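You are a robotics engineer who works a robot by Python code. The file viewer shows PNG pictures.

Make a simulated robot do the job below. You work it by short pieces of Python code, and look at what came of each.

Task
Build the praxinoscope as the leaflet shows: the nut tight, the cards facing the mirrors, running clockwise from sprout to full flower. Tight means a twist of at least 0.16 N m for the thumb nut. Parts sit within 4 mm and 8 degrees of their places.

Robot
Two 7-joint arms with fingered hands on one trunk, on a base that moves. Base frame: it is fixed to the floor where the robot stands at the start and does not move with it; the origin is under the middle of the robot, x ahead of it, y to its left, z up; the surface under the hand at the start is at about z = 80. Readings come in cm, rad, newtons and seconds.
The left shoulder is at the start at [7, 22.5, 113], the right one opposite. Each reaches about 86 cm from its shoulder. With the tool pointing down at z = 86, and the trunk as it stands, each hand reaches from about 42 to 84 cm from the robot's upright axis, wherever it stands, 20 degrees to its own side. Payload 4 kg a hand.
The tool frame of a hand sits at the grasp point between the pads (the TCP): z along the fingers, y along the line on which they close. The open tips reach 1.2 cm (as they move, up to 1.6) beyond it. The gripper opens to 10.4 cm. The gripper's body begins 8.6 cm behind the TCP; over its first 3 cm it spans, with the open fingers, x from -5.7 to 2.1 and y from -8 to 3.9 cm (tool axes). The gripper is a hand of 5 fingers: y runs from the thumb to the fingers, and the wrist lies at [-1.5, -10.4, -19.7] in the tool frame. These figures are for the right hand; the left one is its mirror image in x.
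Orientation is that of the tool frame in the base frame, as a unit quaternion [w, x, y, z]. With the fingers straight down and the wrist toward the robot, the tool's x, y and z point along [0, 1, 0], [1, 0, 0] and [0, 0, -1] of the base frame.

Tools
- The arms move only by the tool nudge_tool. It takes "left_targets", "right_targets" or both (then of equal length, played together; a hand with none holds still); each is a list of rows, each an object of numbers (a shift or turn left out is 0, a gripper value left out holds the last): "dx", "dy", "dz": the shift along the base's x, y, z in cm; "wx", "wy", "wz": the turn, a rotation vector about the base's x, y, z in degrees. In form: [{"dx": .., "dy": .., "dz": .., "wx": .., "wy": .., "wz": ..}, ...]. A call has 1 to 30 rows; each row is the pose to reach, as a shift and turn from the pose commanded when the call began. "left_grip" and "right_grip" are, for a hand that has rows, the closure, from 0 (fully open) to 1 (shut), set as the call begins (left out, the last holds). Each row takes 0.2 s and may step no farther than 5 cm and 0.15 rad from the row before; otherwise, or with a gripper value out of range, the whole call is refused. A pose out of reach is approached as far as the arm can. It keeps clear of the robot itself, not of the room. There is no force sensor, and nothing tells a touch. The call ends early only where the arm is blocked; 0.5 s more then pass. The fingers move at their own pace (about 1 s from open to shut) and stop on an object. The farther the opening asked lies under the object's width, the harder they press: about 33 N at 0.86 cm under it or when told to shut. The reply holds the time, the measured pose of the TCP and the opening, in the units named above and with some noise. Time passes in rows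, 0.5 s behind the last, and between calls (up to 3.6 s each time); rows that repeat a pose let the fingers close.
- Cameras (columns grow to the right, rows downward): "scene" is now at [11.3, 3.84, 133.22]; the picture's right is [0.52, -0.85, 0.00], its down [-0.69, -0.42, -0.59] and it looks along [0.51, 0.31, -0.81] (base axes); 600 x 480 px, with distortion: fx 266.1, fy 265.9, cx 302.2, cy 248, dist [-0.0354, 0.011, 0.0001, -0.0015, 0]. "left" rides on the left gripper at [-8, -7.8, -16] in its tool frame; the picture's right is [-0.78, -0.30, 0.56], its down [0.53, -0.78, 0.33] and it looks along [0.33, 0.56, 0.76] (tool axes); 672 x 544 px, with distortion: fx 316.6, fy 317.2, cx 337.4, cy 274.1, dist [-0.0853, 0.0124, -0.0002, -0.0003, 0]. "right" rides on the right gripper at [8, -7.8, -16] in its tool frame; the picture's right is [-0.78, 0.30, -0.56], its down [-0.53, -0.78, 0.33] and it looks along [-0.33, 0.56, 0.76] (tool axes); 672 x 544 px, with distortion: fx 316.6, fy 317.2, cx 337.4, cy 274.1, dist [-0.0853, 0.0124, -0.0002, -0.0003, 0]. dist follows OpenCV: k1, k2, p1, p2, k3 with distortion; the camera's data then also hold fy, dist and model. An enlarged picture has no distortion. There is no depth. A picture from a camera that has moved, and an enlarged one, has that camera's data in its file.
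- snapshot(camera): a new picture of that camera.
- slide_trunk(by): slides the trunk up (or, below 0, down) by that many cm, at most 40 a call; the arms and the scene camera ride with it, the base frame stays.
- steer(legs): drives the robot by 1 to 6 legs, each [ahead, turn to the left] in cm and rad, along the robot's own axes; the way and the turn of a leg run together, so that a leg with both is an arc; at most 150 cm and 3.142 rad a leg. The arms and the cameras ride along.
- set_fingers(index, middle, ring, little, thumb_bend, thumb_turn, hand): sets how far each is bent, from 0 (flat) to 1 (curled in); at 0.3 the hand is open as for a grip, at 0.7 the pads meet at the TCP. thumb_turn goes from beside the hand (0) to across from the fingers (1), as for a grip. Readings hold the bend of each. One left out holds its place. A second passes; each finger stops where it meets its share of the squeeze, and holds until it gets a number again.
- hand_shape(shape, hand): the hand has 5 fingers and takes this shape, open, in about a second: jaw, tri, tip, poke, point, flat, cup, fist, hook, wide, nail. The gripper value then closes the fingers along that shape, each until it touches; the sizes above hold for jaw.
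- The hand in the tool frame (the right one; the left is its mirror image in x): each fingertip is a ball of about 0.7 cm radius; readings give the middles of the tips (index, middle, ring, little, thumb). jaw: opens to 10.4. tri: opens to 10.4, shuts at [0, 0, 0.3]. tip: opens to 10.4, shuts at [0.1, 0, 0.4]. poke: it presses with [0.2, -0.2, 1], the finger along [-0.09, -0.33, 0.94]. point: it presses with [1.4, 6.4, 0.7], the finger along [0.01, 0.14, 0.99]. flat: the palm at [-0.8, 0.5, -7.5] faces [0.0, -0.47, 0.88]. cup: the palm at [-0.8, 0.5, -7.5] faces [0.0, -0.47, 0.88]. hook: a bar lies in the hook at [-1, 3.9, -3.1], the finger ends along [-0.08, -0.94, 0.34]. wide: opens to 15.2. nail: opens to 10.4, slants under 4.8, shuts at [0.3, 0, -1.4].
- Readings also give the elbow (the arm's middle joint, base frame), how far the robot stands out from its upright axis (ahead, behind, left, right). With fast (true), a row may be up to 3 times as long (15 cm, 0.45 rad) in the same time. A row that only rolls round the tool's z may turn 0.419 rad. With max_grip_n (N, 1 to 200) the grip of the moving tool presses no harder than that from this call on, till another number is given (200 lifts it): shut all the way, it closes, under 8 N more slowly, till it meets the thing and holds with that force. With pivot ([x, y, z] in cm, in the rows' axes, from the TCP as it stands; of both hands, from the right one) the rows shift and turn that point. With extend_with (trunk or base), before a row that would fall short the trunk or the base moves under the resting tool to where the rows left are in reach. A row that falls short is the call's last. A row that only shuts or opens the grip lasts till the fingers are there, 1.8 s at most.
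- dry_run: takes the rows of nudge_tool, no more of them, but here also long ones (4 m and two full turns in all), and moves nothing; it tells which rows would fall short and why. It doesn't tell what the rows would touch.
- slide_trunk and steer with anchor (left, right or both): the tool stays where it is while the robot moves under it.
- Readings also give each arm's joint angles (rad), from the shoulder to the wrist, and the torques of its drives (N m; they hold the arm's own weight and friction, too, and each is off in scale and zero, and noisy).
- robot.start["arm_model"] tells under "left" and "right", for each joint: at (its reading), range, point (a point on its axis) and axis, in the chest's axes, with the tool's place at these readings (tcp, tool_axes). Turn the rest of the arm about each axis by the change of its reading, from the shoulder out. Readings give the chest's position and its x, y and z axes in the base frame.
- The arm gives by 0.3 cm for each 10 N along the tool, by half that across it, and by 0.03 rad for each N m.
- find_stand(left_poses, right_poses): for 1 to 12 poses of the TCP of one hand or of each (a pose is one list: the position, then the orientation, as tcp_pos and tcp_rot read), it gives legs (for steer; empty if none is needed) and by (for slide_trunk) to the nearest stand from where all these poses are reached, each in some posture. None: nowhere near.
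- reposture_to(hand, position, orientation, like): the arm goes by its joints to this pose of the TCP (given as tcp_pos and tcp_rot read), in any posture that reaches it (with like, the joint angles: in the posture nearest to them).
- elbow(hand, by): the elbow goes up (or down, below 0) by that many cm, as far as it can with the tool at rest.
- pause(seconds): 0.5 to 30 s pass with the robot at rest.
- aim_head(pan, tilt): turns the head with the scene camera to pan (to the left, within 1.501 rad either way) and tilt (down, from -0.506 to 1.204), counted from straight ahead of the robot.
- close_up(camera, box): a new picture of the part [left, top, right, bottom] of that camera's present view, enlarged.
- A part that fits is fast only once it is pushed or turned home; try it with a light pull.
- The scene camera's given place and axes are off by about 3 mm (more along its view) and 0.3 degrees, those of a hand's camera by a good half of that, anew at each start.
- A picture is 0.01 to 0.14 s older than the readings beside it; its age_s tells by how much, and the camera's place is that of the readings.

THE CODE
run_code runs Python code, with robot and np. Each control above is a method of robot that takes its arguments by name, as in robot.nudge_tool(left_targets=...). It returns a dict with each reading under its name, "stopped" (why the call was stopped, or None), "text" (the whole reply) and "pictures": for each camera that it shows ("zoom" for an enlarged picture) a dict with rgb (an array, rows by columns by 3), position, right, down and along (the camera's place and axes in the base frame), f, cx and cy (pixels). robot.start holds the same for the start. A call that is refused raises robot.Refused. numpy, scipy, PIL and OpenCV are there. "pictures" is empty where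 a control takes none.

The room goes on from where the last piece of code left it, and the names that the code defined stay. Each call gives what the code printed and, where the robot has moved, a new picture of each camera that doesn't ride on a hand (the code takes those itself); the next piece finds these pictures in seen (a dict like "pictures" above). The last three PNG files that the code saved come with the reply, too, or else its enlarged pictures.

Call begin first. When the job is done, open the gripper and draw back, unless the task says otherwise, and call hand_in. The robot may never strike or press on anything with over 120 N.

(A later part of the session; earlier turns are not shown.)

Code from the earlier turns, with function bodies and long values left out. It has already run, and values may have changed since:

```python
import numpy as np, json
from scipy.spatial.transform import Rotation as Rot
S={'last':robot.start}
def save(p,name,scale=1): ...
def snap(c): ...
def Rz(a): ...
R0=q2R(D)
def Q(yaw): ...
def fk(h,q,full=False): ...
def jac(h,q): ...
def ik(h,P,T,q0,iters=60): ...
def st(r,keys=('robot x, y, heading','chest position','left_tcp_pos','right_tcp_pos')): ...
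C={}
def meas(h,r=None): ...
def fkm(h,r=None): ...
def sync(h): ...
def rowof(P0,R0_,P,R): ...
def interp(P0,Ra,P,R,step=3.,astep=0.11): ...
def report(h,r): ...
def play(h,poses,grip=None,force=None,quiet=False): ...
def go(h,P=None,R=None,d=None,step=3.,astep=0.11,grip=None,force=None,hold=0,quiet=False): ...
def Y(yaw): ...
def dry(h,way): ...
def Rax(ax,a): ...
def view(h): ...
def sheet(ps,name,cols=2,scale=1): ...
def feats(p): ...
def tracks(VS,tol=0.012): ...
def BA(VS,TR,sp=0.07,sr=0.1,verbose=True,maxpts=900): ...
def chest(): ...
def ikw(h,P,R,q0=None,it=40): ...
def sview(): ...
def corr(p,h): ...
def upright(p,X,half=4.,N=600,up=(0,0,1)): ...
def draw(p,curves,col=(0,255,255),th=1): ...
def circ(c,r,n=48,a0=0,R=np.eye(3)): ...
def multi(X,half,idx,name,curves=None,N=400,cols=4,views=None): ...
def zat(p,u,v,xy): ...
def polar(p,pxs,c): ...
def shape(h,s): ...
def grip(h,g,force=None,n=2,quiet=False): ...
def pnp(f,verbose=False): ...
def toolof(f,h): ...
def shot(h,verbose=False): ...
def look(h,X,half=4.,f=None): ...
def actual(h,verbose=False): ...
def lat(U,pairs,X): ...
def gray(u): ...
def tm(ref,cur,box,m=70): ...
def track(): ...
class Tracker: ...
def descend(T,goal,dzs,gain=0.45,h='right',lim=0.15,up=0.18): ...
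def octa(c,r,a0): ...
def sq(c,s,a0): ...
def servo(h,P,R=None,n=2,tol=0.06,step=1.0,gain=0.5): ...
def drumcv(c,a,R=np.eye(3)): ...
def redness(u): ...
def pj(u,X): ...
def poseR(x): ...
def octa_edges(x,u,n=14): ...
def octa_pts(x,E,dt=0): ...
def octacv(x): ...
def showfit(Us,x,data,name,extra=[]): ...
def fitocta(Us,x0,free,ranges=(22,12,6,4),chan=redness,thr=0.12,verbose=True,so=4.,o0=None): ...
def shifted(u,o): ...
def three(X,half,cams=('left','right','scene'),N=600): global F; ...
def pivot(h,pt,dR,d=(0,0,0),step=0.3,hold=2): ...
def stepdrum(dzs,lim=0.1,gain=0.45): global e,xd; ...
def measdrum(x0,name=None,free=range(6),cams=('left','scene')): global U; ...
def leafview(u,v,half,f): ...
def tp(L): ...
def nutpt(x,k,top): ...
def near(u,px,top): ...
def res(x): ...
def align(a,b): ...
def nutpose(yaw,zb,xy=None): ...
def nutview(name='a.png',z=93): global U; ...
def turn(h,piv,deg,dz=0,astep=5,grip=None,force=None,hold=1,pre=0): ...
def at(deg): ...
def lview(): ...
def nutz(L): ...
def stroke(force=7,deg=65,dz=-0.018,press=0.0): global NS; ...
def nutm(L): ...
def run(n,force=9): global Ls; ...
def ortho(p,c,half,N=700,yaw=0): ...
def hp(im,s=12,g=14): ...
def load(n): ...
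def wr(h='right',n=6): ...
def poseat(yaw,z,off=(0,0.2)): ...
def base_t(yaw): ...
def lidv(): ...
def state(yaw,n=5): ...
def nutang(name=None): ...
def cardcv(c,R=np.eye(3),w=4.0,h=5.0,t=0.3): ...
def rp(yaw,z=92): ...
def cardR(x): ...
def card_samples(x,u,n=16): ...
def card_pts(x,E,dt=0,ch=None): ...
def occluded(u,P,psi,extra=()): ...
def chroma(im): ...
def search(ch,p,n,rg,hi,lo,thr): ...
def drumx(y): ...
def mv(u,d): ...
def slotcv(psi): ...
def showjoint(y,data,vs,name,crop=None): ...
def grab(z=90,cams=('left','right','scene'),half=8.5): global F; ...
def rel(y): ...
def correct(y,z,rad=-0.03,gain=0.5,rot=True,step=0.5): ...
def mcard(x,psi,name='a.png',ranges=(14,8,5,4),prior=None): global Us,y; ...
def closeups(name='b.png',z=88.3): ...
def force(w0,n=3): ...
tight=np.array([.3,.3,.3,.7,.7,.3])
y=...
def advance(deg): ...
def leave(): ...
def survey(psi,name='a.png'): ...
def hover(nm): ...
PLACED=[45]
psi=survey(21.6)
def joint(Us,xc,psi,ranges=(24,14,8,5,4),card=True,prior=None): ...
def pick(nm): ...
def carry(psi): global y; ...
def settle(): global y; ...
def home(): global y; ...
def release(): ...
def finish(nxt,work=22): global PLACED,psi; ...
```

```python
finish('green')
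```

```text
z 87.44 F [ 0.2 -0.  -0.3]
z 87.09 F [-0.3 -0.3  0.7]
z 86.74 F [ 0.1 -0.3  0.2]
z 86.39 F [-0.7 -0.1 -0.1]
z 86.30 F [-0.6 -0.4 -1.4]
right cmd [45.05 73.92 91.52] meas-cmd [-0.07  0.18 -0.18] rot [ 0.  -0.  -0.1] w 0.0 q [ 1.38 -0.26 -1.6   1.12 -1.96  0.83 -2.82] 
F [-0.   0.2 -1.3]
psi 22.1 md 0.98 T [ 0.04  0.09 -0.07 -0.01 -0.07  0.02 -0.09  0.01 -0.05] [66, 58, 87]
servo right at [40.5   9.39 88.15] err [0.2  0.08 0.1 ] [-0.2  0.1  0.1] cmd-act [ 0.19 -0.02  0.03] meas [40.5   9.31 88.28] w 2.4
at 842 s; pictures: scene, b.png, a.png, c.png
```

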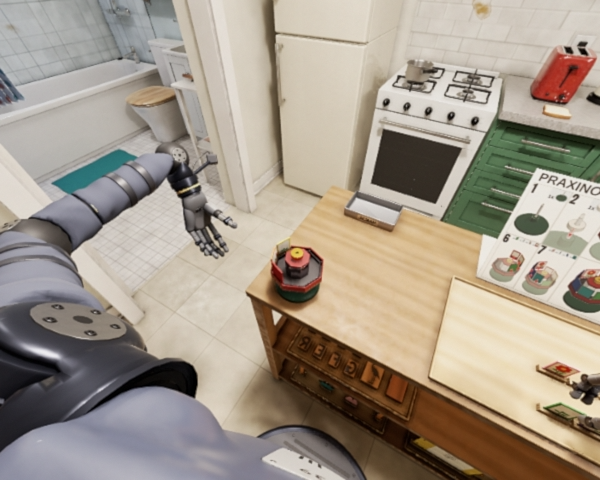

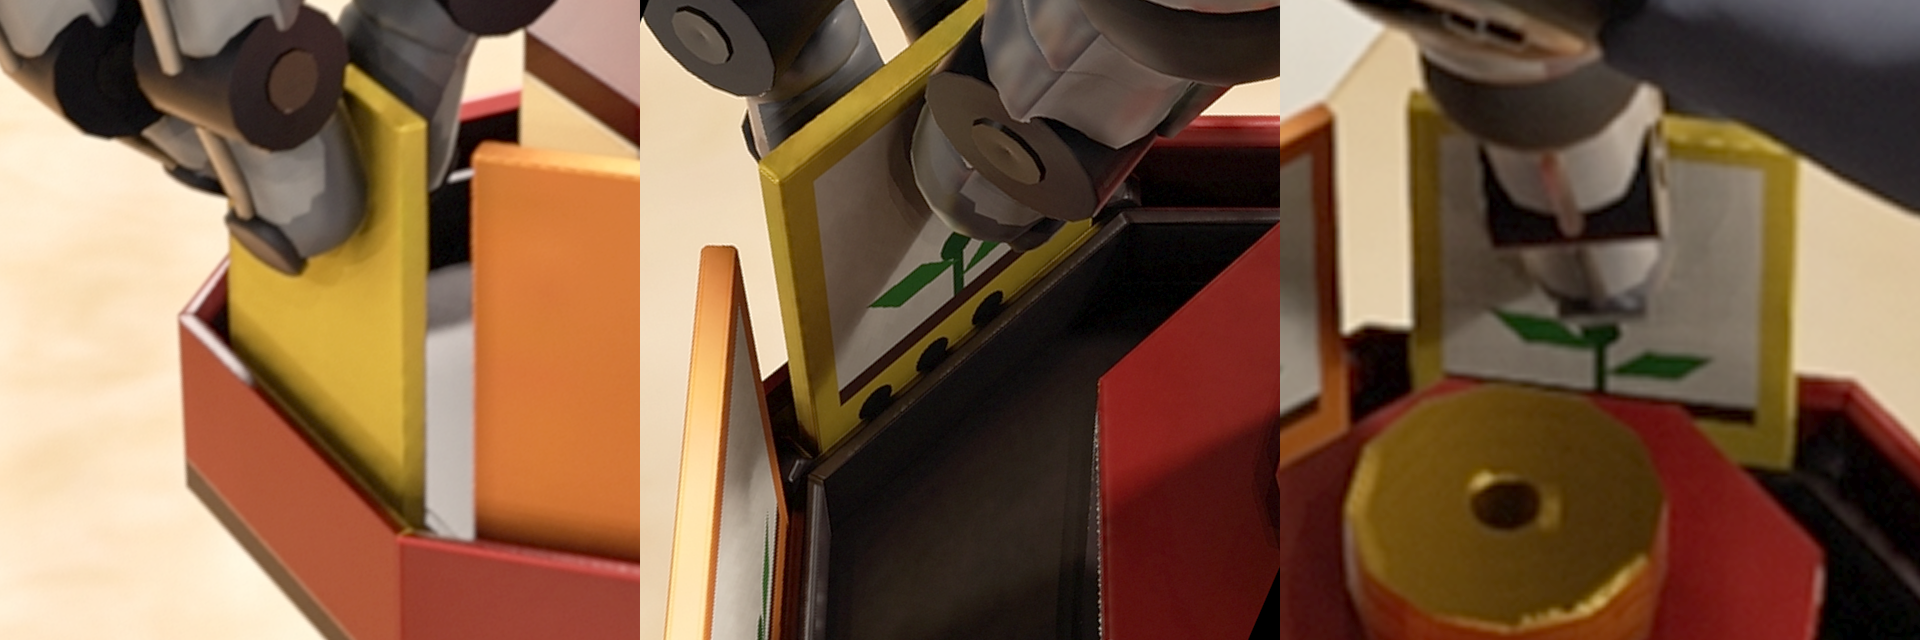

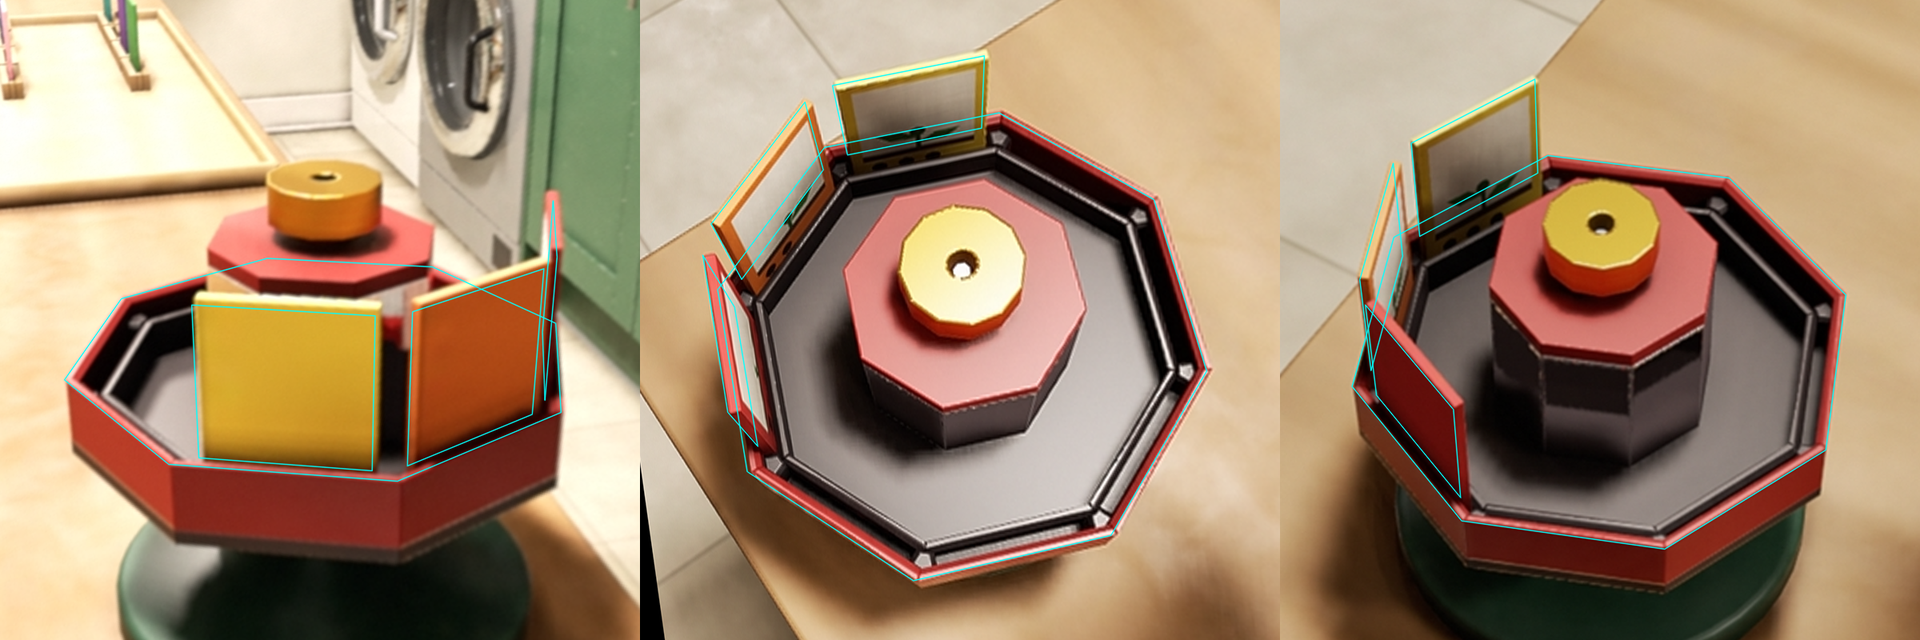

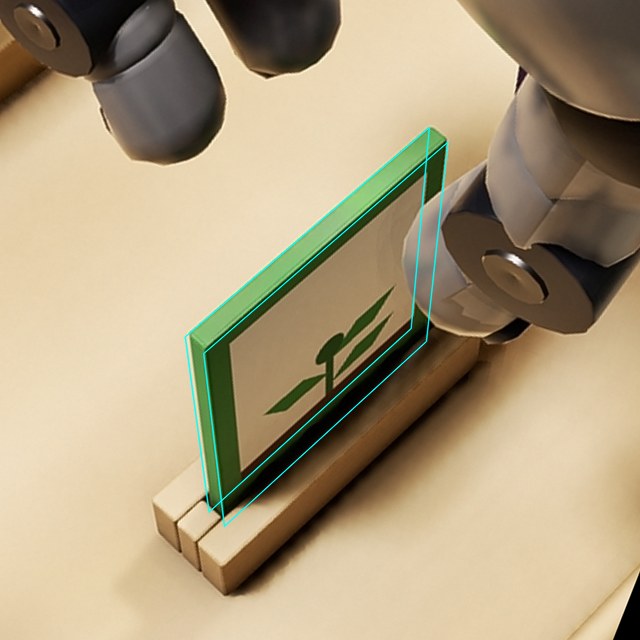

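```python
RC=Rax([0,1,0],-5)@R0
pick('green'); carry(psi)
if np.abs(rel(y)[:2]).max()<0.4 and np.abs(rel(y)[3:]).max()<5: settle()
```

```text
servo right at [40.71  9.43 85.7 ] err [-0.01  0.04 -0.  ] [-0.2  0.2  0.1] cmd-act [ 0.14 -0.05  0.12] meas [40.73  9.3  85.73] w 2.4
grip 1.0 w 0.01 bend [0.71, 0.7, 1.0, 1.0, 0.7, 1.0] tips [[0.81, 0.54, 0.37], [-0.87, 0.44, 0.41], [-2.49, -0.61, -6.18], [-3.51, -0.66, -6.79], [-0.02, -0.79, 0.4]]
rel [ 0.29 -0.23 89.2  -1.31 -4.8  -7.42] psi 22.3 miss [ 0.35 -0.08 -0.3 ] md 0.94 n [(53, 42), (62, 43), (79, 37)] T [ 0.03  0.07 -0.07 -0.07 -0.06  0.   -0.06 -0.   -0.02]
at 859 s; pictures: scene, c.png, a.png
```

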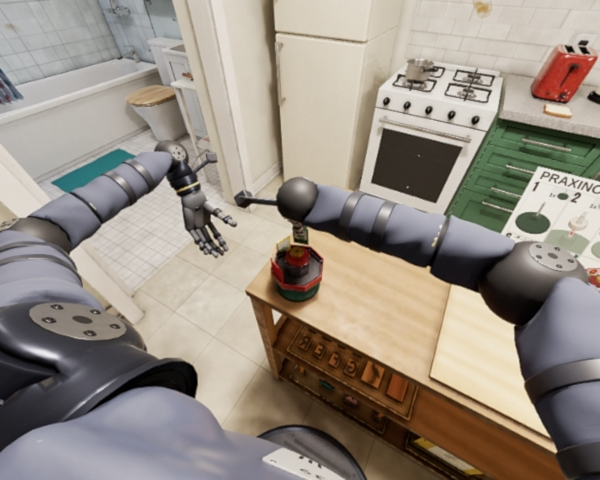

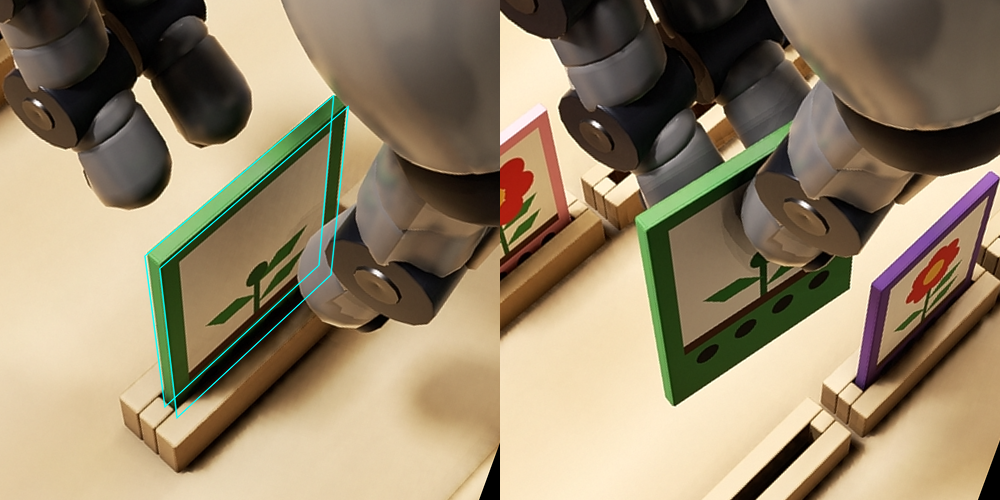

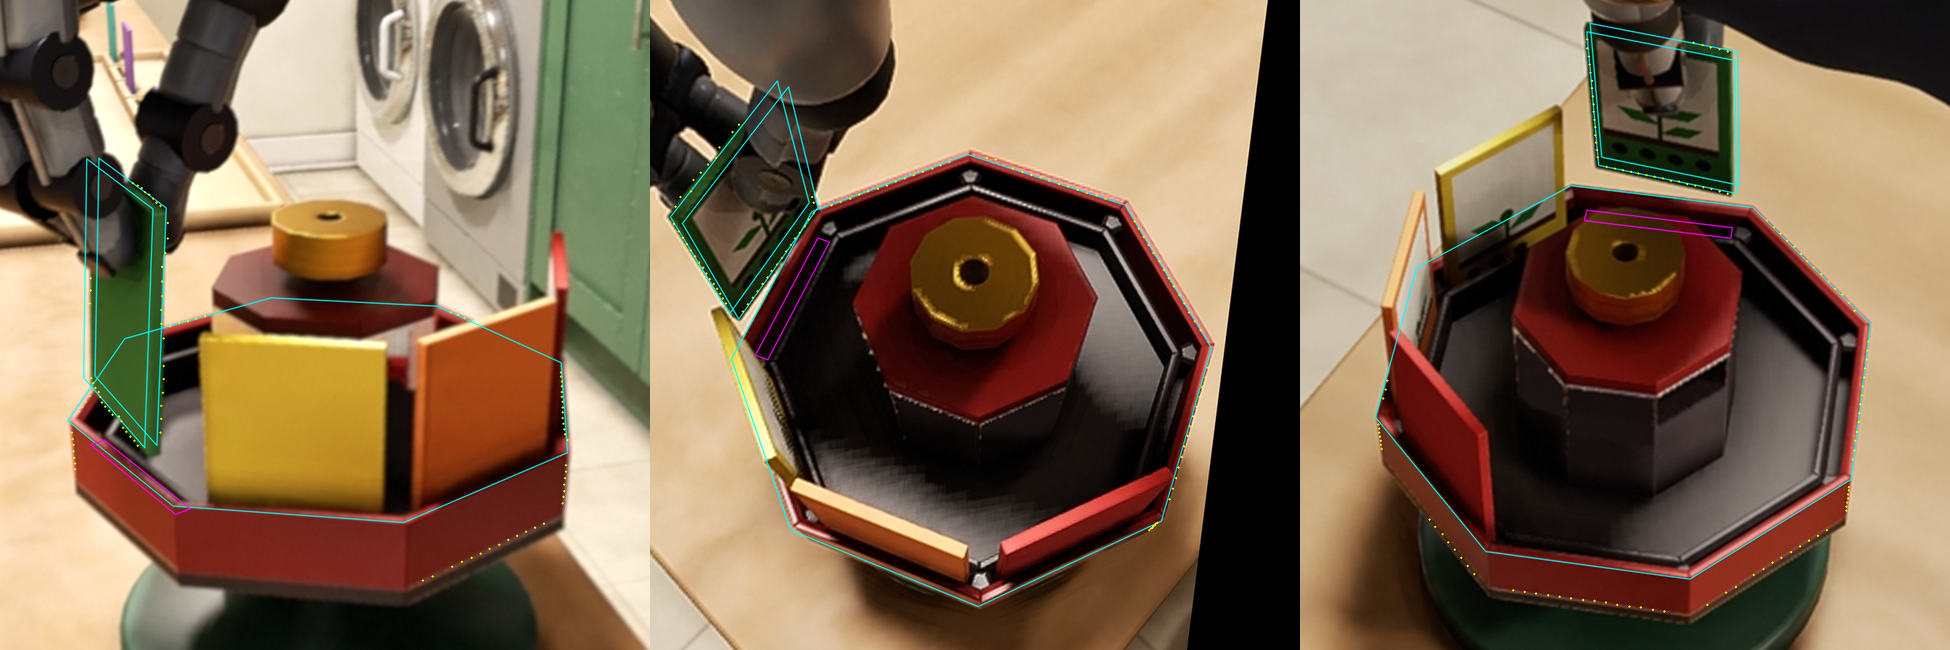

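```python
y=mcard(y[:6],y[6],None,prior=np.array([.4,.4,.4,3,3,3]))
x=correct(y,89.2); y=mcard(x,y[6],None)
settle(); print(S['last']['right_fingertips'], Rot.from_matrix(C['right'][1]@R0.T).as_rotvec(degrees=True))
```

```text
rel [ 0.27 -0.24 89.2  -1.47 -4.89 -8.64] psi 22.3 miss [-0.01 -0.02  0.  ] md 0.99 n [(56, 45), (62, 40), (78, 37)] T [ 0.03  0.07 -0.06 -0.06 -0.08  0.02 -0.09  0.02 -0.03]
rel [ 0.01 -0.12 89.37 -0.52 -0.72 -0.7 ] psi 22.4 miss [ 0.   -0.03  0.17] md 0.99 n [(56, 44), (73, 36), (78, 52)] T [ 0.01  0.06 -0.07 -0.08 -0.   -0.   -0.09  0.03 -0.02]
rel [-0.02 -0.04 88.69  0.65  1.58  1.72] psi 22.3 miss [-0.01 -0.   -0.01] md 1.27 n [(53, 38), (81, 43), (75, 55)] T [ 0.04  0.07 -0.06 -0.05 -0.05  0.03 -0.11  0.01 -0.02]
rel [-0.17  0.03 88.43  0.61  0.02 -1.03] psi 22.4 miss [-0.16 -0.    0.08] md 1.01 n [(54, 48), (63, 43), (77, 31)] T [ 0.03  0.07 -0.05 -0.07 -0.04 -0.01 -0.1  -0.01 -0.03]
rel [-0.03  0.03 88.34  0.56 -0.69 -1.5 ] psi 22.4 miss [ 0.06  0.04 -0.01] md 1.15 n [(55, 48), (64, 36), (76, 46)] T [ 0.03  0.09 -0.05 -0.04 -0.13  0.04 -0.09  0.01 -0.01]
rel [-0.03  0.01 87.89  1.04 -0.97 -1.77] psi 22.5 miss [-0.02 -0.    0.09] md 0.80 n [(50, 31), (60, 38), (76, 41)] T [ 0.02  0.08 -0.06 -0.11 -0.03 -0.02 -0.09  0.02 -0.02]
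[[0.73, 0.58, 0.34], [-0.79, 0.42, 0.32], [-2.63, -0.44, -6.62], [-3.64, -0.56, -7.15], [0.06, -0.84, 0.21]] [ 2.211 -0.697 29.602]
at 865 s; pictures: scene, a.png, b.png
```

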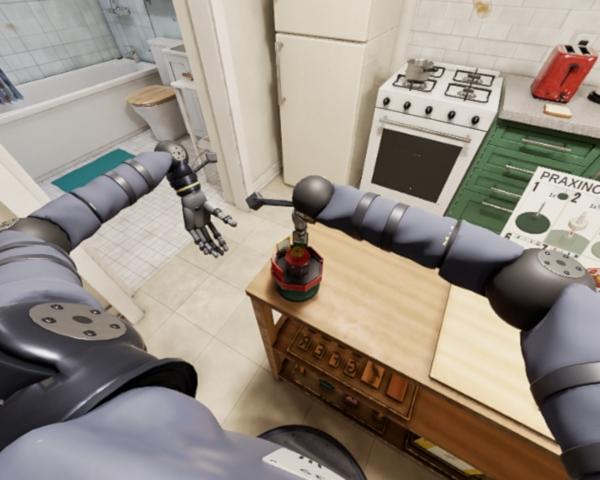

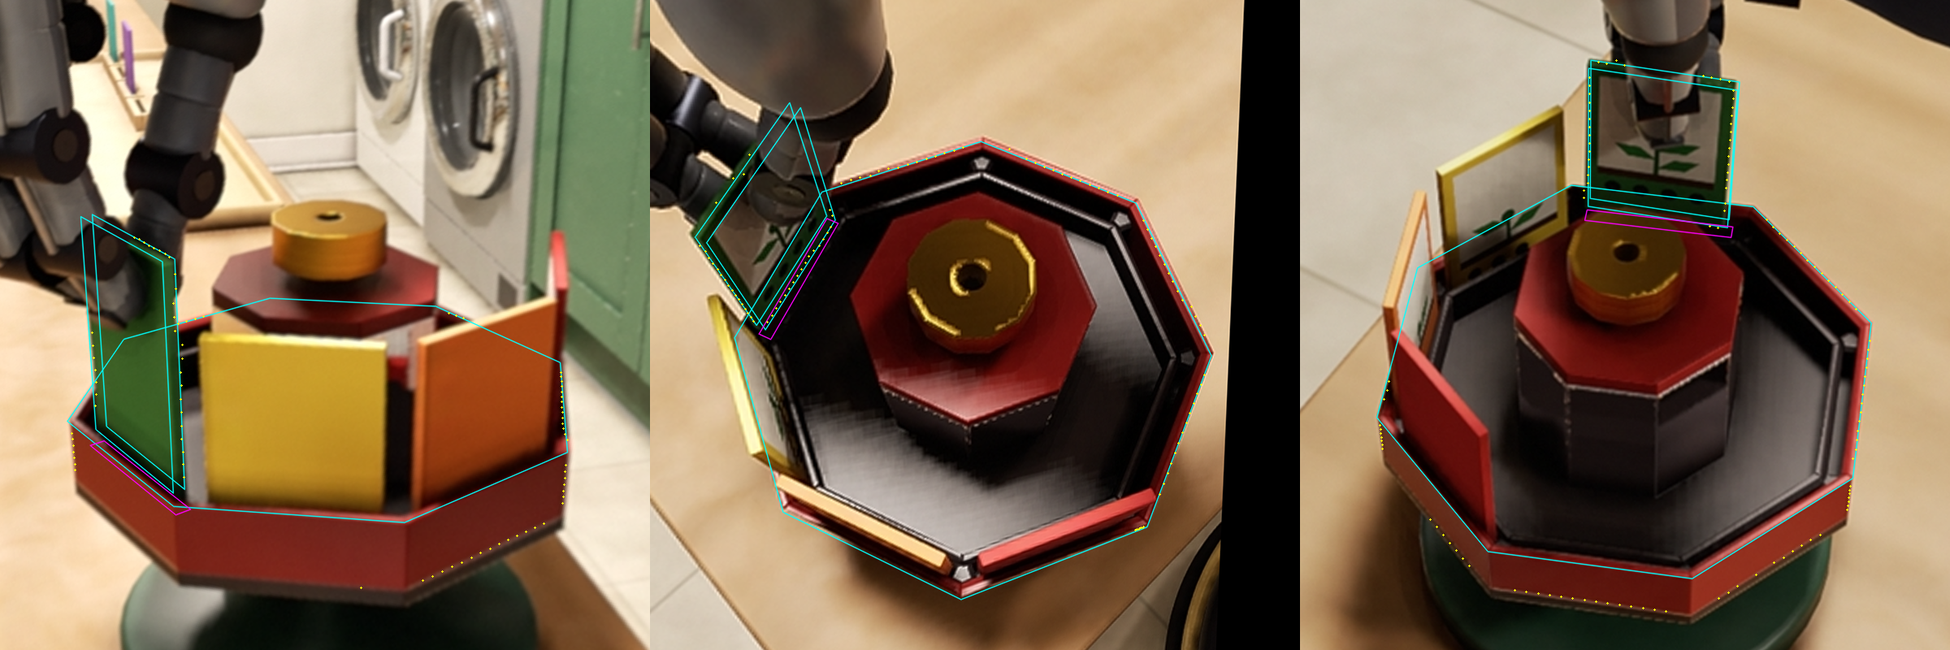

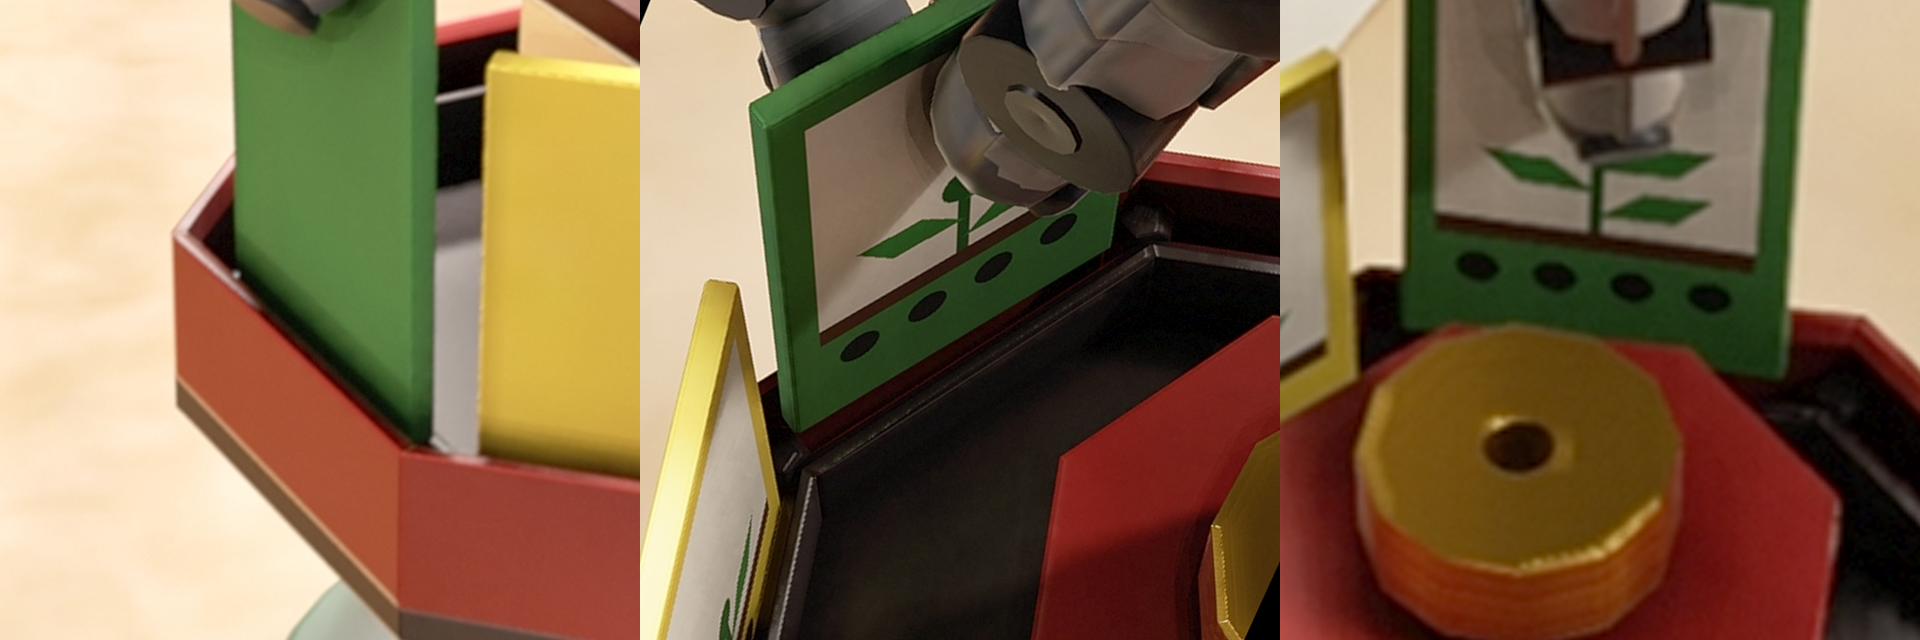

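```python
finish('teal',work=17)
```

```text
z 87.54 F [ 0.1  0.1 -0.7]
z 87.19 F [-0.   0.1 -0. ]
z 86.84 F [ 0.1  0.3 -0.5]
z 86.49 F [ 0.4  0.1 -1. ]
z 86.30 F [ 0.4 -0.  -2.7]
right cmd [45.67 73.87 91.48] meas-cmd [-0.02  0.08  0.  ] rot [-0.2 -0.  -0.2] w 0.0 q [ 1.39 -0.29 -1.58  1.03 -1.82  0.86 -2.96] 
F [-0.1  0.2 -2.2]
psi 16.3 md 0.63 T [ 0.08  0.09 -0.03  0.04 -0.07  0.02 -0.1   0.01 -0.03] [56, 48, 81]
servo right at [40.95 -7.19 88.22] err [-0.25 -0.14  0.03] [-0.3 -0.1 -0.1] cmd-act [ 0.12 -0.12  0.19] meas [41.1  -7.28 88.31] w 2.12
at 904 s; pictures: scene, b.png, a.png, c.png
```

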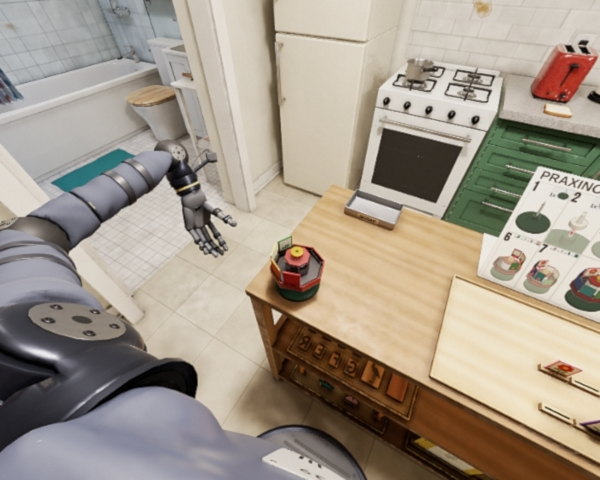

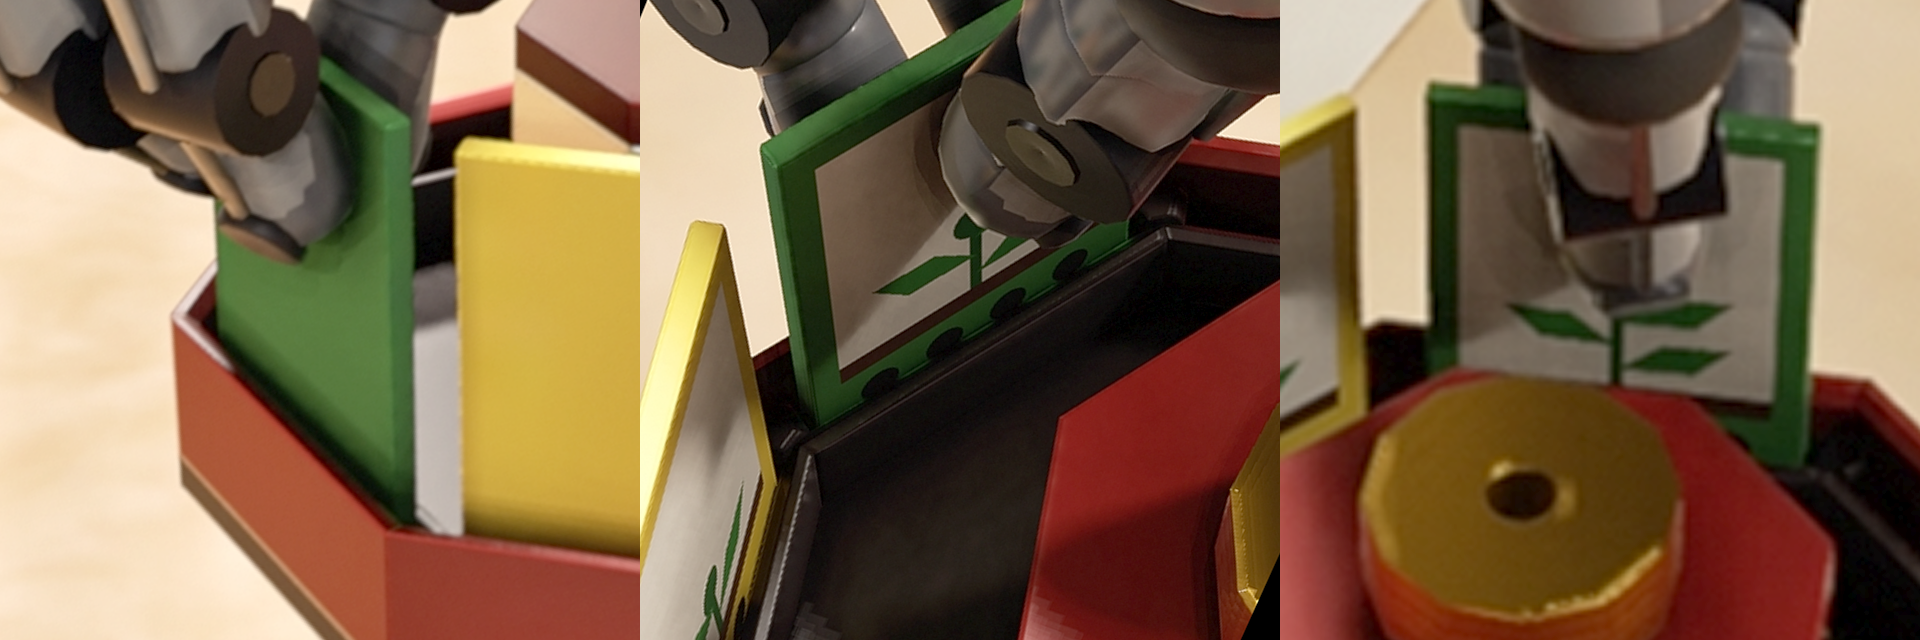

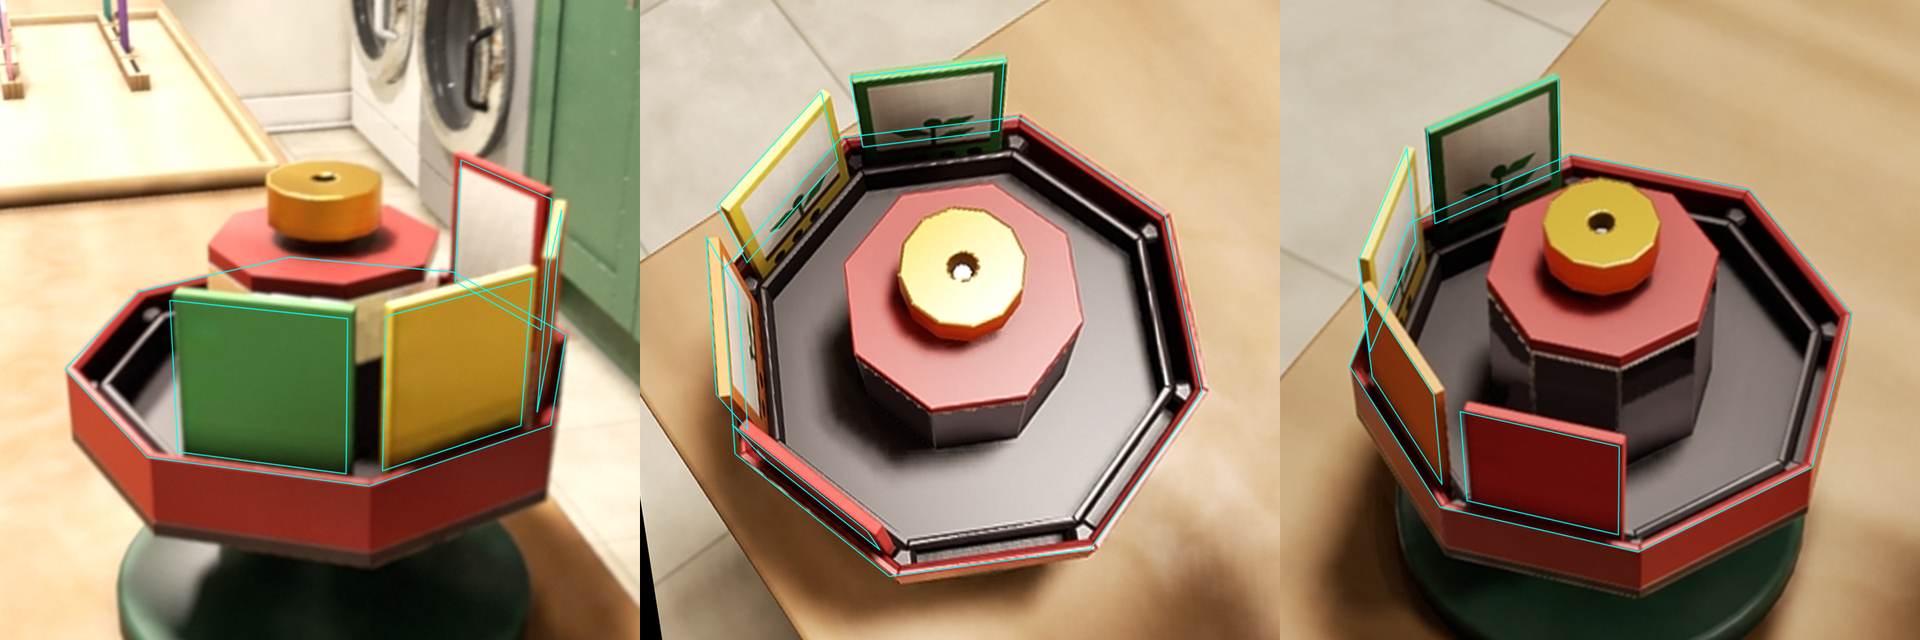

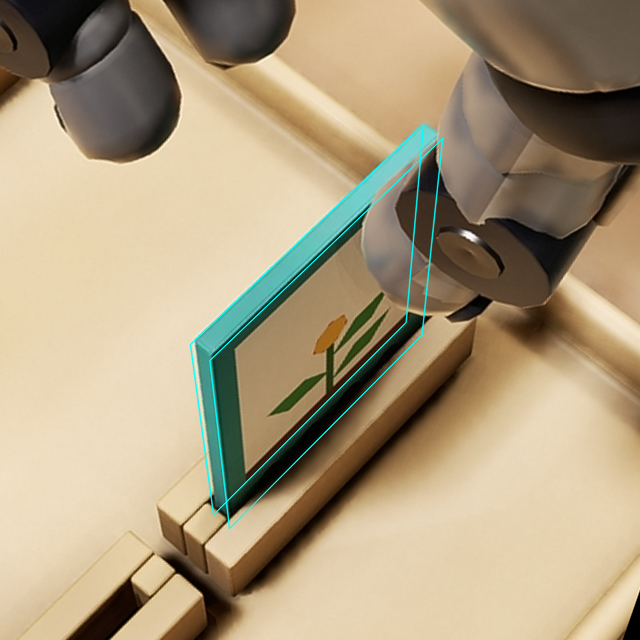

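```python
RC=Rz(1)@Rax([0,1,0],-4)@R0
def carry(psi,zf=89.5,out=0.2):
    global y
    go('right',[49,30,101],8,quiet=True)
    go('right',[49,60,101],Rz(psi)@RC,quiet=True)
    P=rp(psi,zf+5.2)+Rz(psi)@[0.05+out,0.1,0]
    go('right',np.r_[P[:2],99.5],Rz(psi)@RC,step=2,hold=2,quiet=True)
    go('right',P,Rz(psi)@RC,step=1.0,hold=4,quiet=True)
    x=np.r_[rp(psi,zf)+Rz(psi)@[out,0,0],0,0,psi]
    y=mcard(x,psi,None,ranges=(24,18,14,10,8,5,4),prior=np.array([.4,.4,.4,3,3,3]))
    y=mcard(y[:6],y[6],prior=np.array([.4,.4,.4,3,3,3]))
def ok(): return np.abs(rel(y)[:2]).max()<0.6 and np.abs(rel(y)[3:]).max()<6
pick('teal'); carry(psi)
if ok():
    x=correct(y,89.1); y=mcard(x,y[6],None); settle()
```

```text
servo right at [40.78 -7.39 85.67] err [-0.08  0.06  0.03] [-0.2 -0.1 -0.1] cmd-act [0.14 0.02 0.16] meas [40.93 -7.45 85.75] w 2.12
grip 1.0 w 0.0 bend [0.68, 0.7, 1.0, 1.0, 0.7, 1.0] tips [[0.89, 0.45, 0.47], [-0.88, 0.62, 0.32], [-2.53, -0.69, -6.29], [-3.62, -0.86, -6.85], [-0.03, -0.71, 0.21]]
rel [ 0.09  0.01 89.62  0.02  1.13  4.69] psi 16.3 miss [-0.11 -0.02  0.12] md 0.67 n [(46, 36), (47, 48), (68, 38)] T [ 0.06  0.07 -0.06 -0.06 -0.1   0.01 -0.07  0.   -0.02]
rel [ 0.09  0.   89.63 -0.03  1.21  4.8 ] psi 16.3 miss [-0.   -0.    0.01] md 0.72 n [(46, 34), (47, 48), (68, 38)] T [ 0.05  0.06 -0.06 -0.06 -0.1   0.   -0.07  0.01 -0.02]
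rel [ 0.16 -0.12 88.99 -2.12 -1.75 -2.79] psi 16.4 miss [ 0.16 -0.07 -0.11] md 0.80 n [(42, 43), (52, 36), (68, 40)] T [ 0.03  0.03 -0.06 -0.01 -0.06  0.06 -0.1   0.01 -0.04]
rel [-0.07 -0.08 88.52  0.13  0.56  0.9 ] psi 16.4 miss [-0.09 -0.05 -0.18] md 0.91 n [(47, 42), (50, 36), (64, 43)] T [ 0.06  0.07 -0.07 -0.06 -0.11  0.03 -0.11  0.01 -0.04]
rel [-0.02 -0.02 88.41  1.33 -1.56  1.62] psi 16.4 miss [0.03 0.02 0.06] md 0.59 n [(42, 43), (49, 38), (69, 28)] T [ 0.07  0.08 -0.06 -0.08 -0.1   0.02 -0.09  0.02 -0.02]
rel [-0.07 -0.02 88.38 -1.34  0.26 -0.15] psi 16.5 miss [-0.05 -0.01  0.03] md 0.77 n [(46, 41), (49, 43), (66, 37)] T [ 0.05  0.07 -0.06 -0.05 -0.07  0.05 -0.08  0.   -0.04]
rel [ 0.05  0.05 87.79 -0.59  0.04 -0.35] psi 16.6 miss [ 0.06  0.1  -0.01] md 0.70 n [(46, 27), (51, 31), (68, 28)] T [ 0.05  0.06 -0.07 -0.05 -0.04  0.05 -0.09 -0.01 -0.05]
at 928 s; pictures: scene, c.png, a.png, b.png
```

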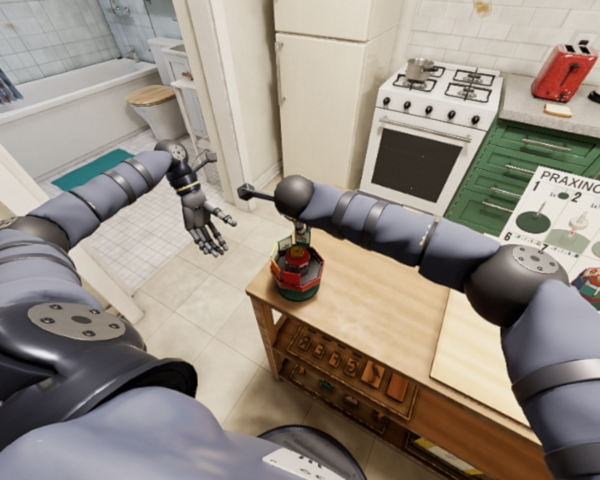

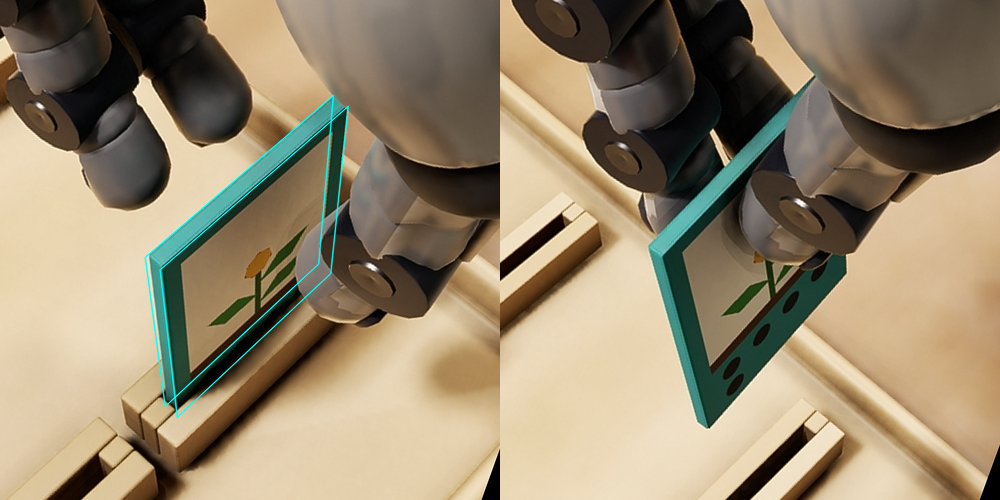

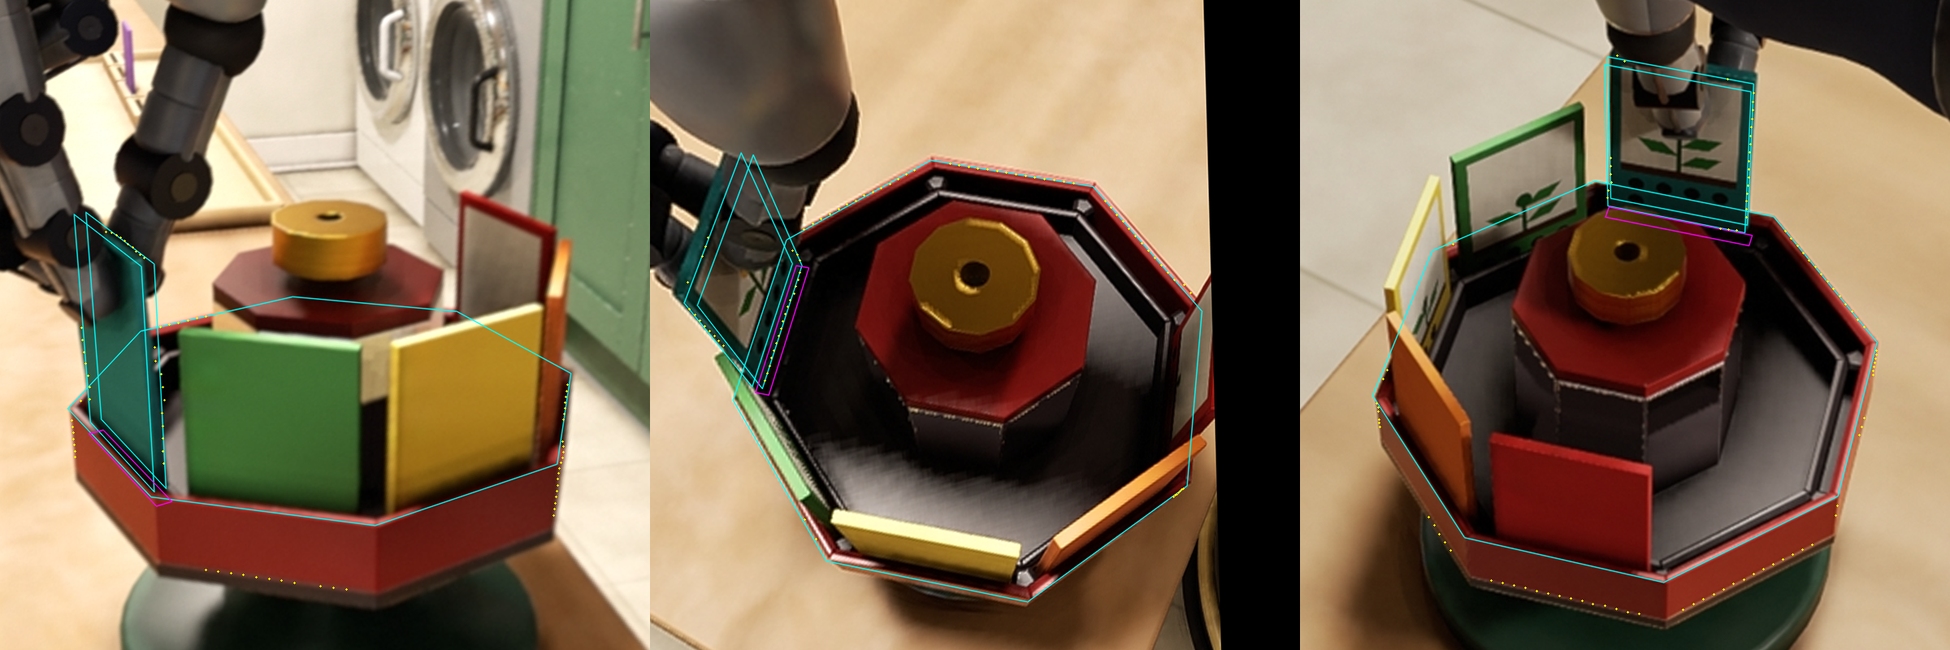

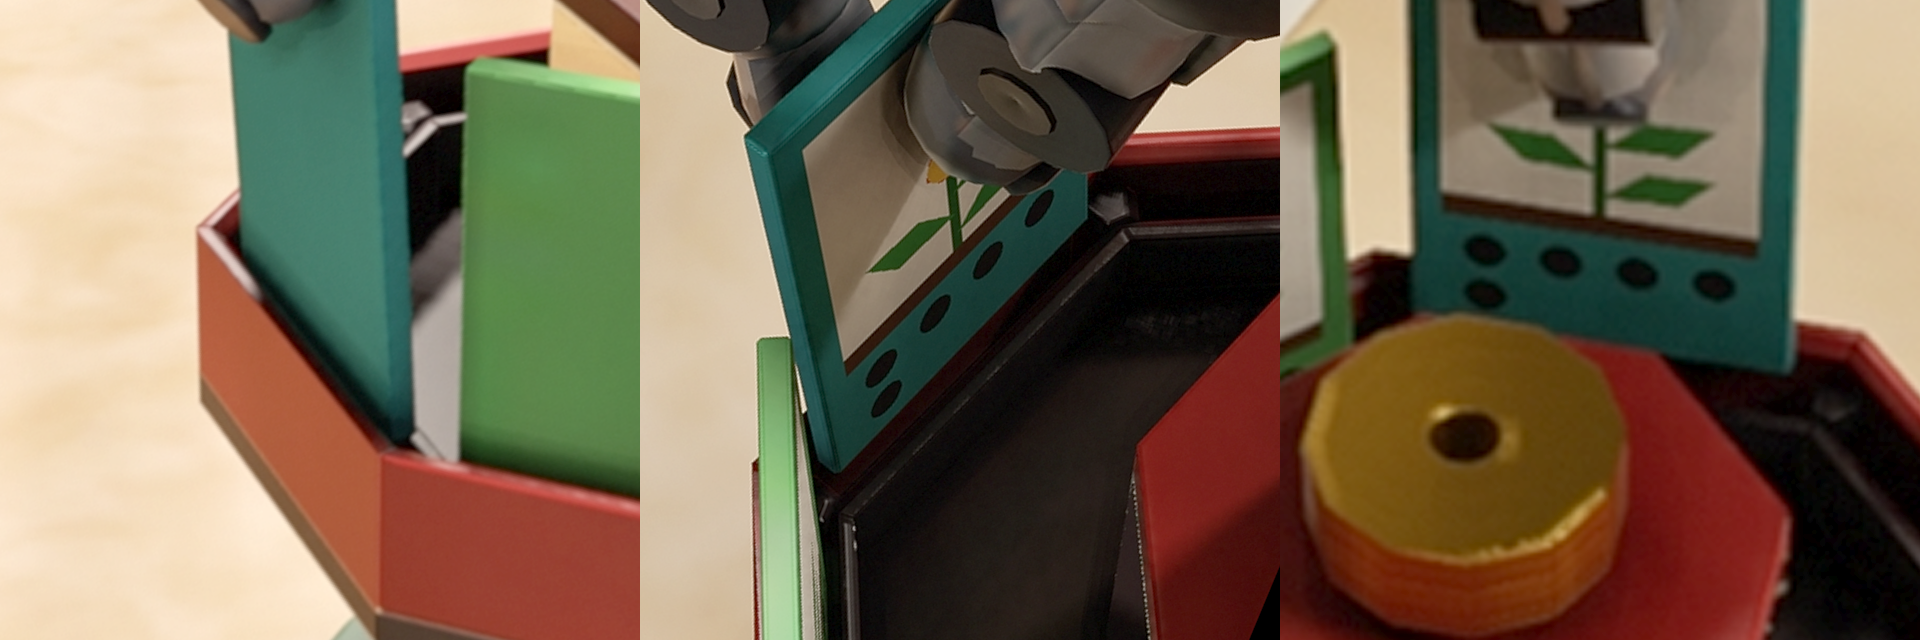

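```python
finish('blue')
```

```text
z 87.44 F [-0.1 -0.2  0.1]
z 87.09 F [-0.6 -0.3  0.8]
z 86.74 F [-0.4 -0.4  0.9]
z 86.39 F [-0.3 -0.1  0.4]
z 86.30 F [-0.7 -0.4  0.1]
right cmd [45.1  74.12 91.68] meas-cmd [ 0.   -0.06 -0.04] rot [-0.  -0.1 -0.1] w 0.0 q [ 1.4  -0.28 -1.61  1.12 -1.96  0.86 -2.74] 
F [-0.3  0.1 -1.2]
psi 22.5 md 1.17 T [ 0.09  0.08 -0.07  0.03 -0.08  0.01 -0.05  0.03 -0.01] [56, 55, 86]
servo right at [49.33 -1.79 88.16] err [-0.1   0.06  0.09] [-0.  0. -0.] cmd-act [0.2  0.1  0.13] meas [49.41 -1.86 88.14] w 2.09
at 967 s; pictures: scene, b.png, a.png, c.png
```

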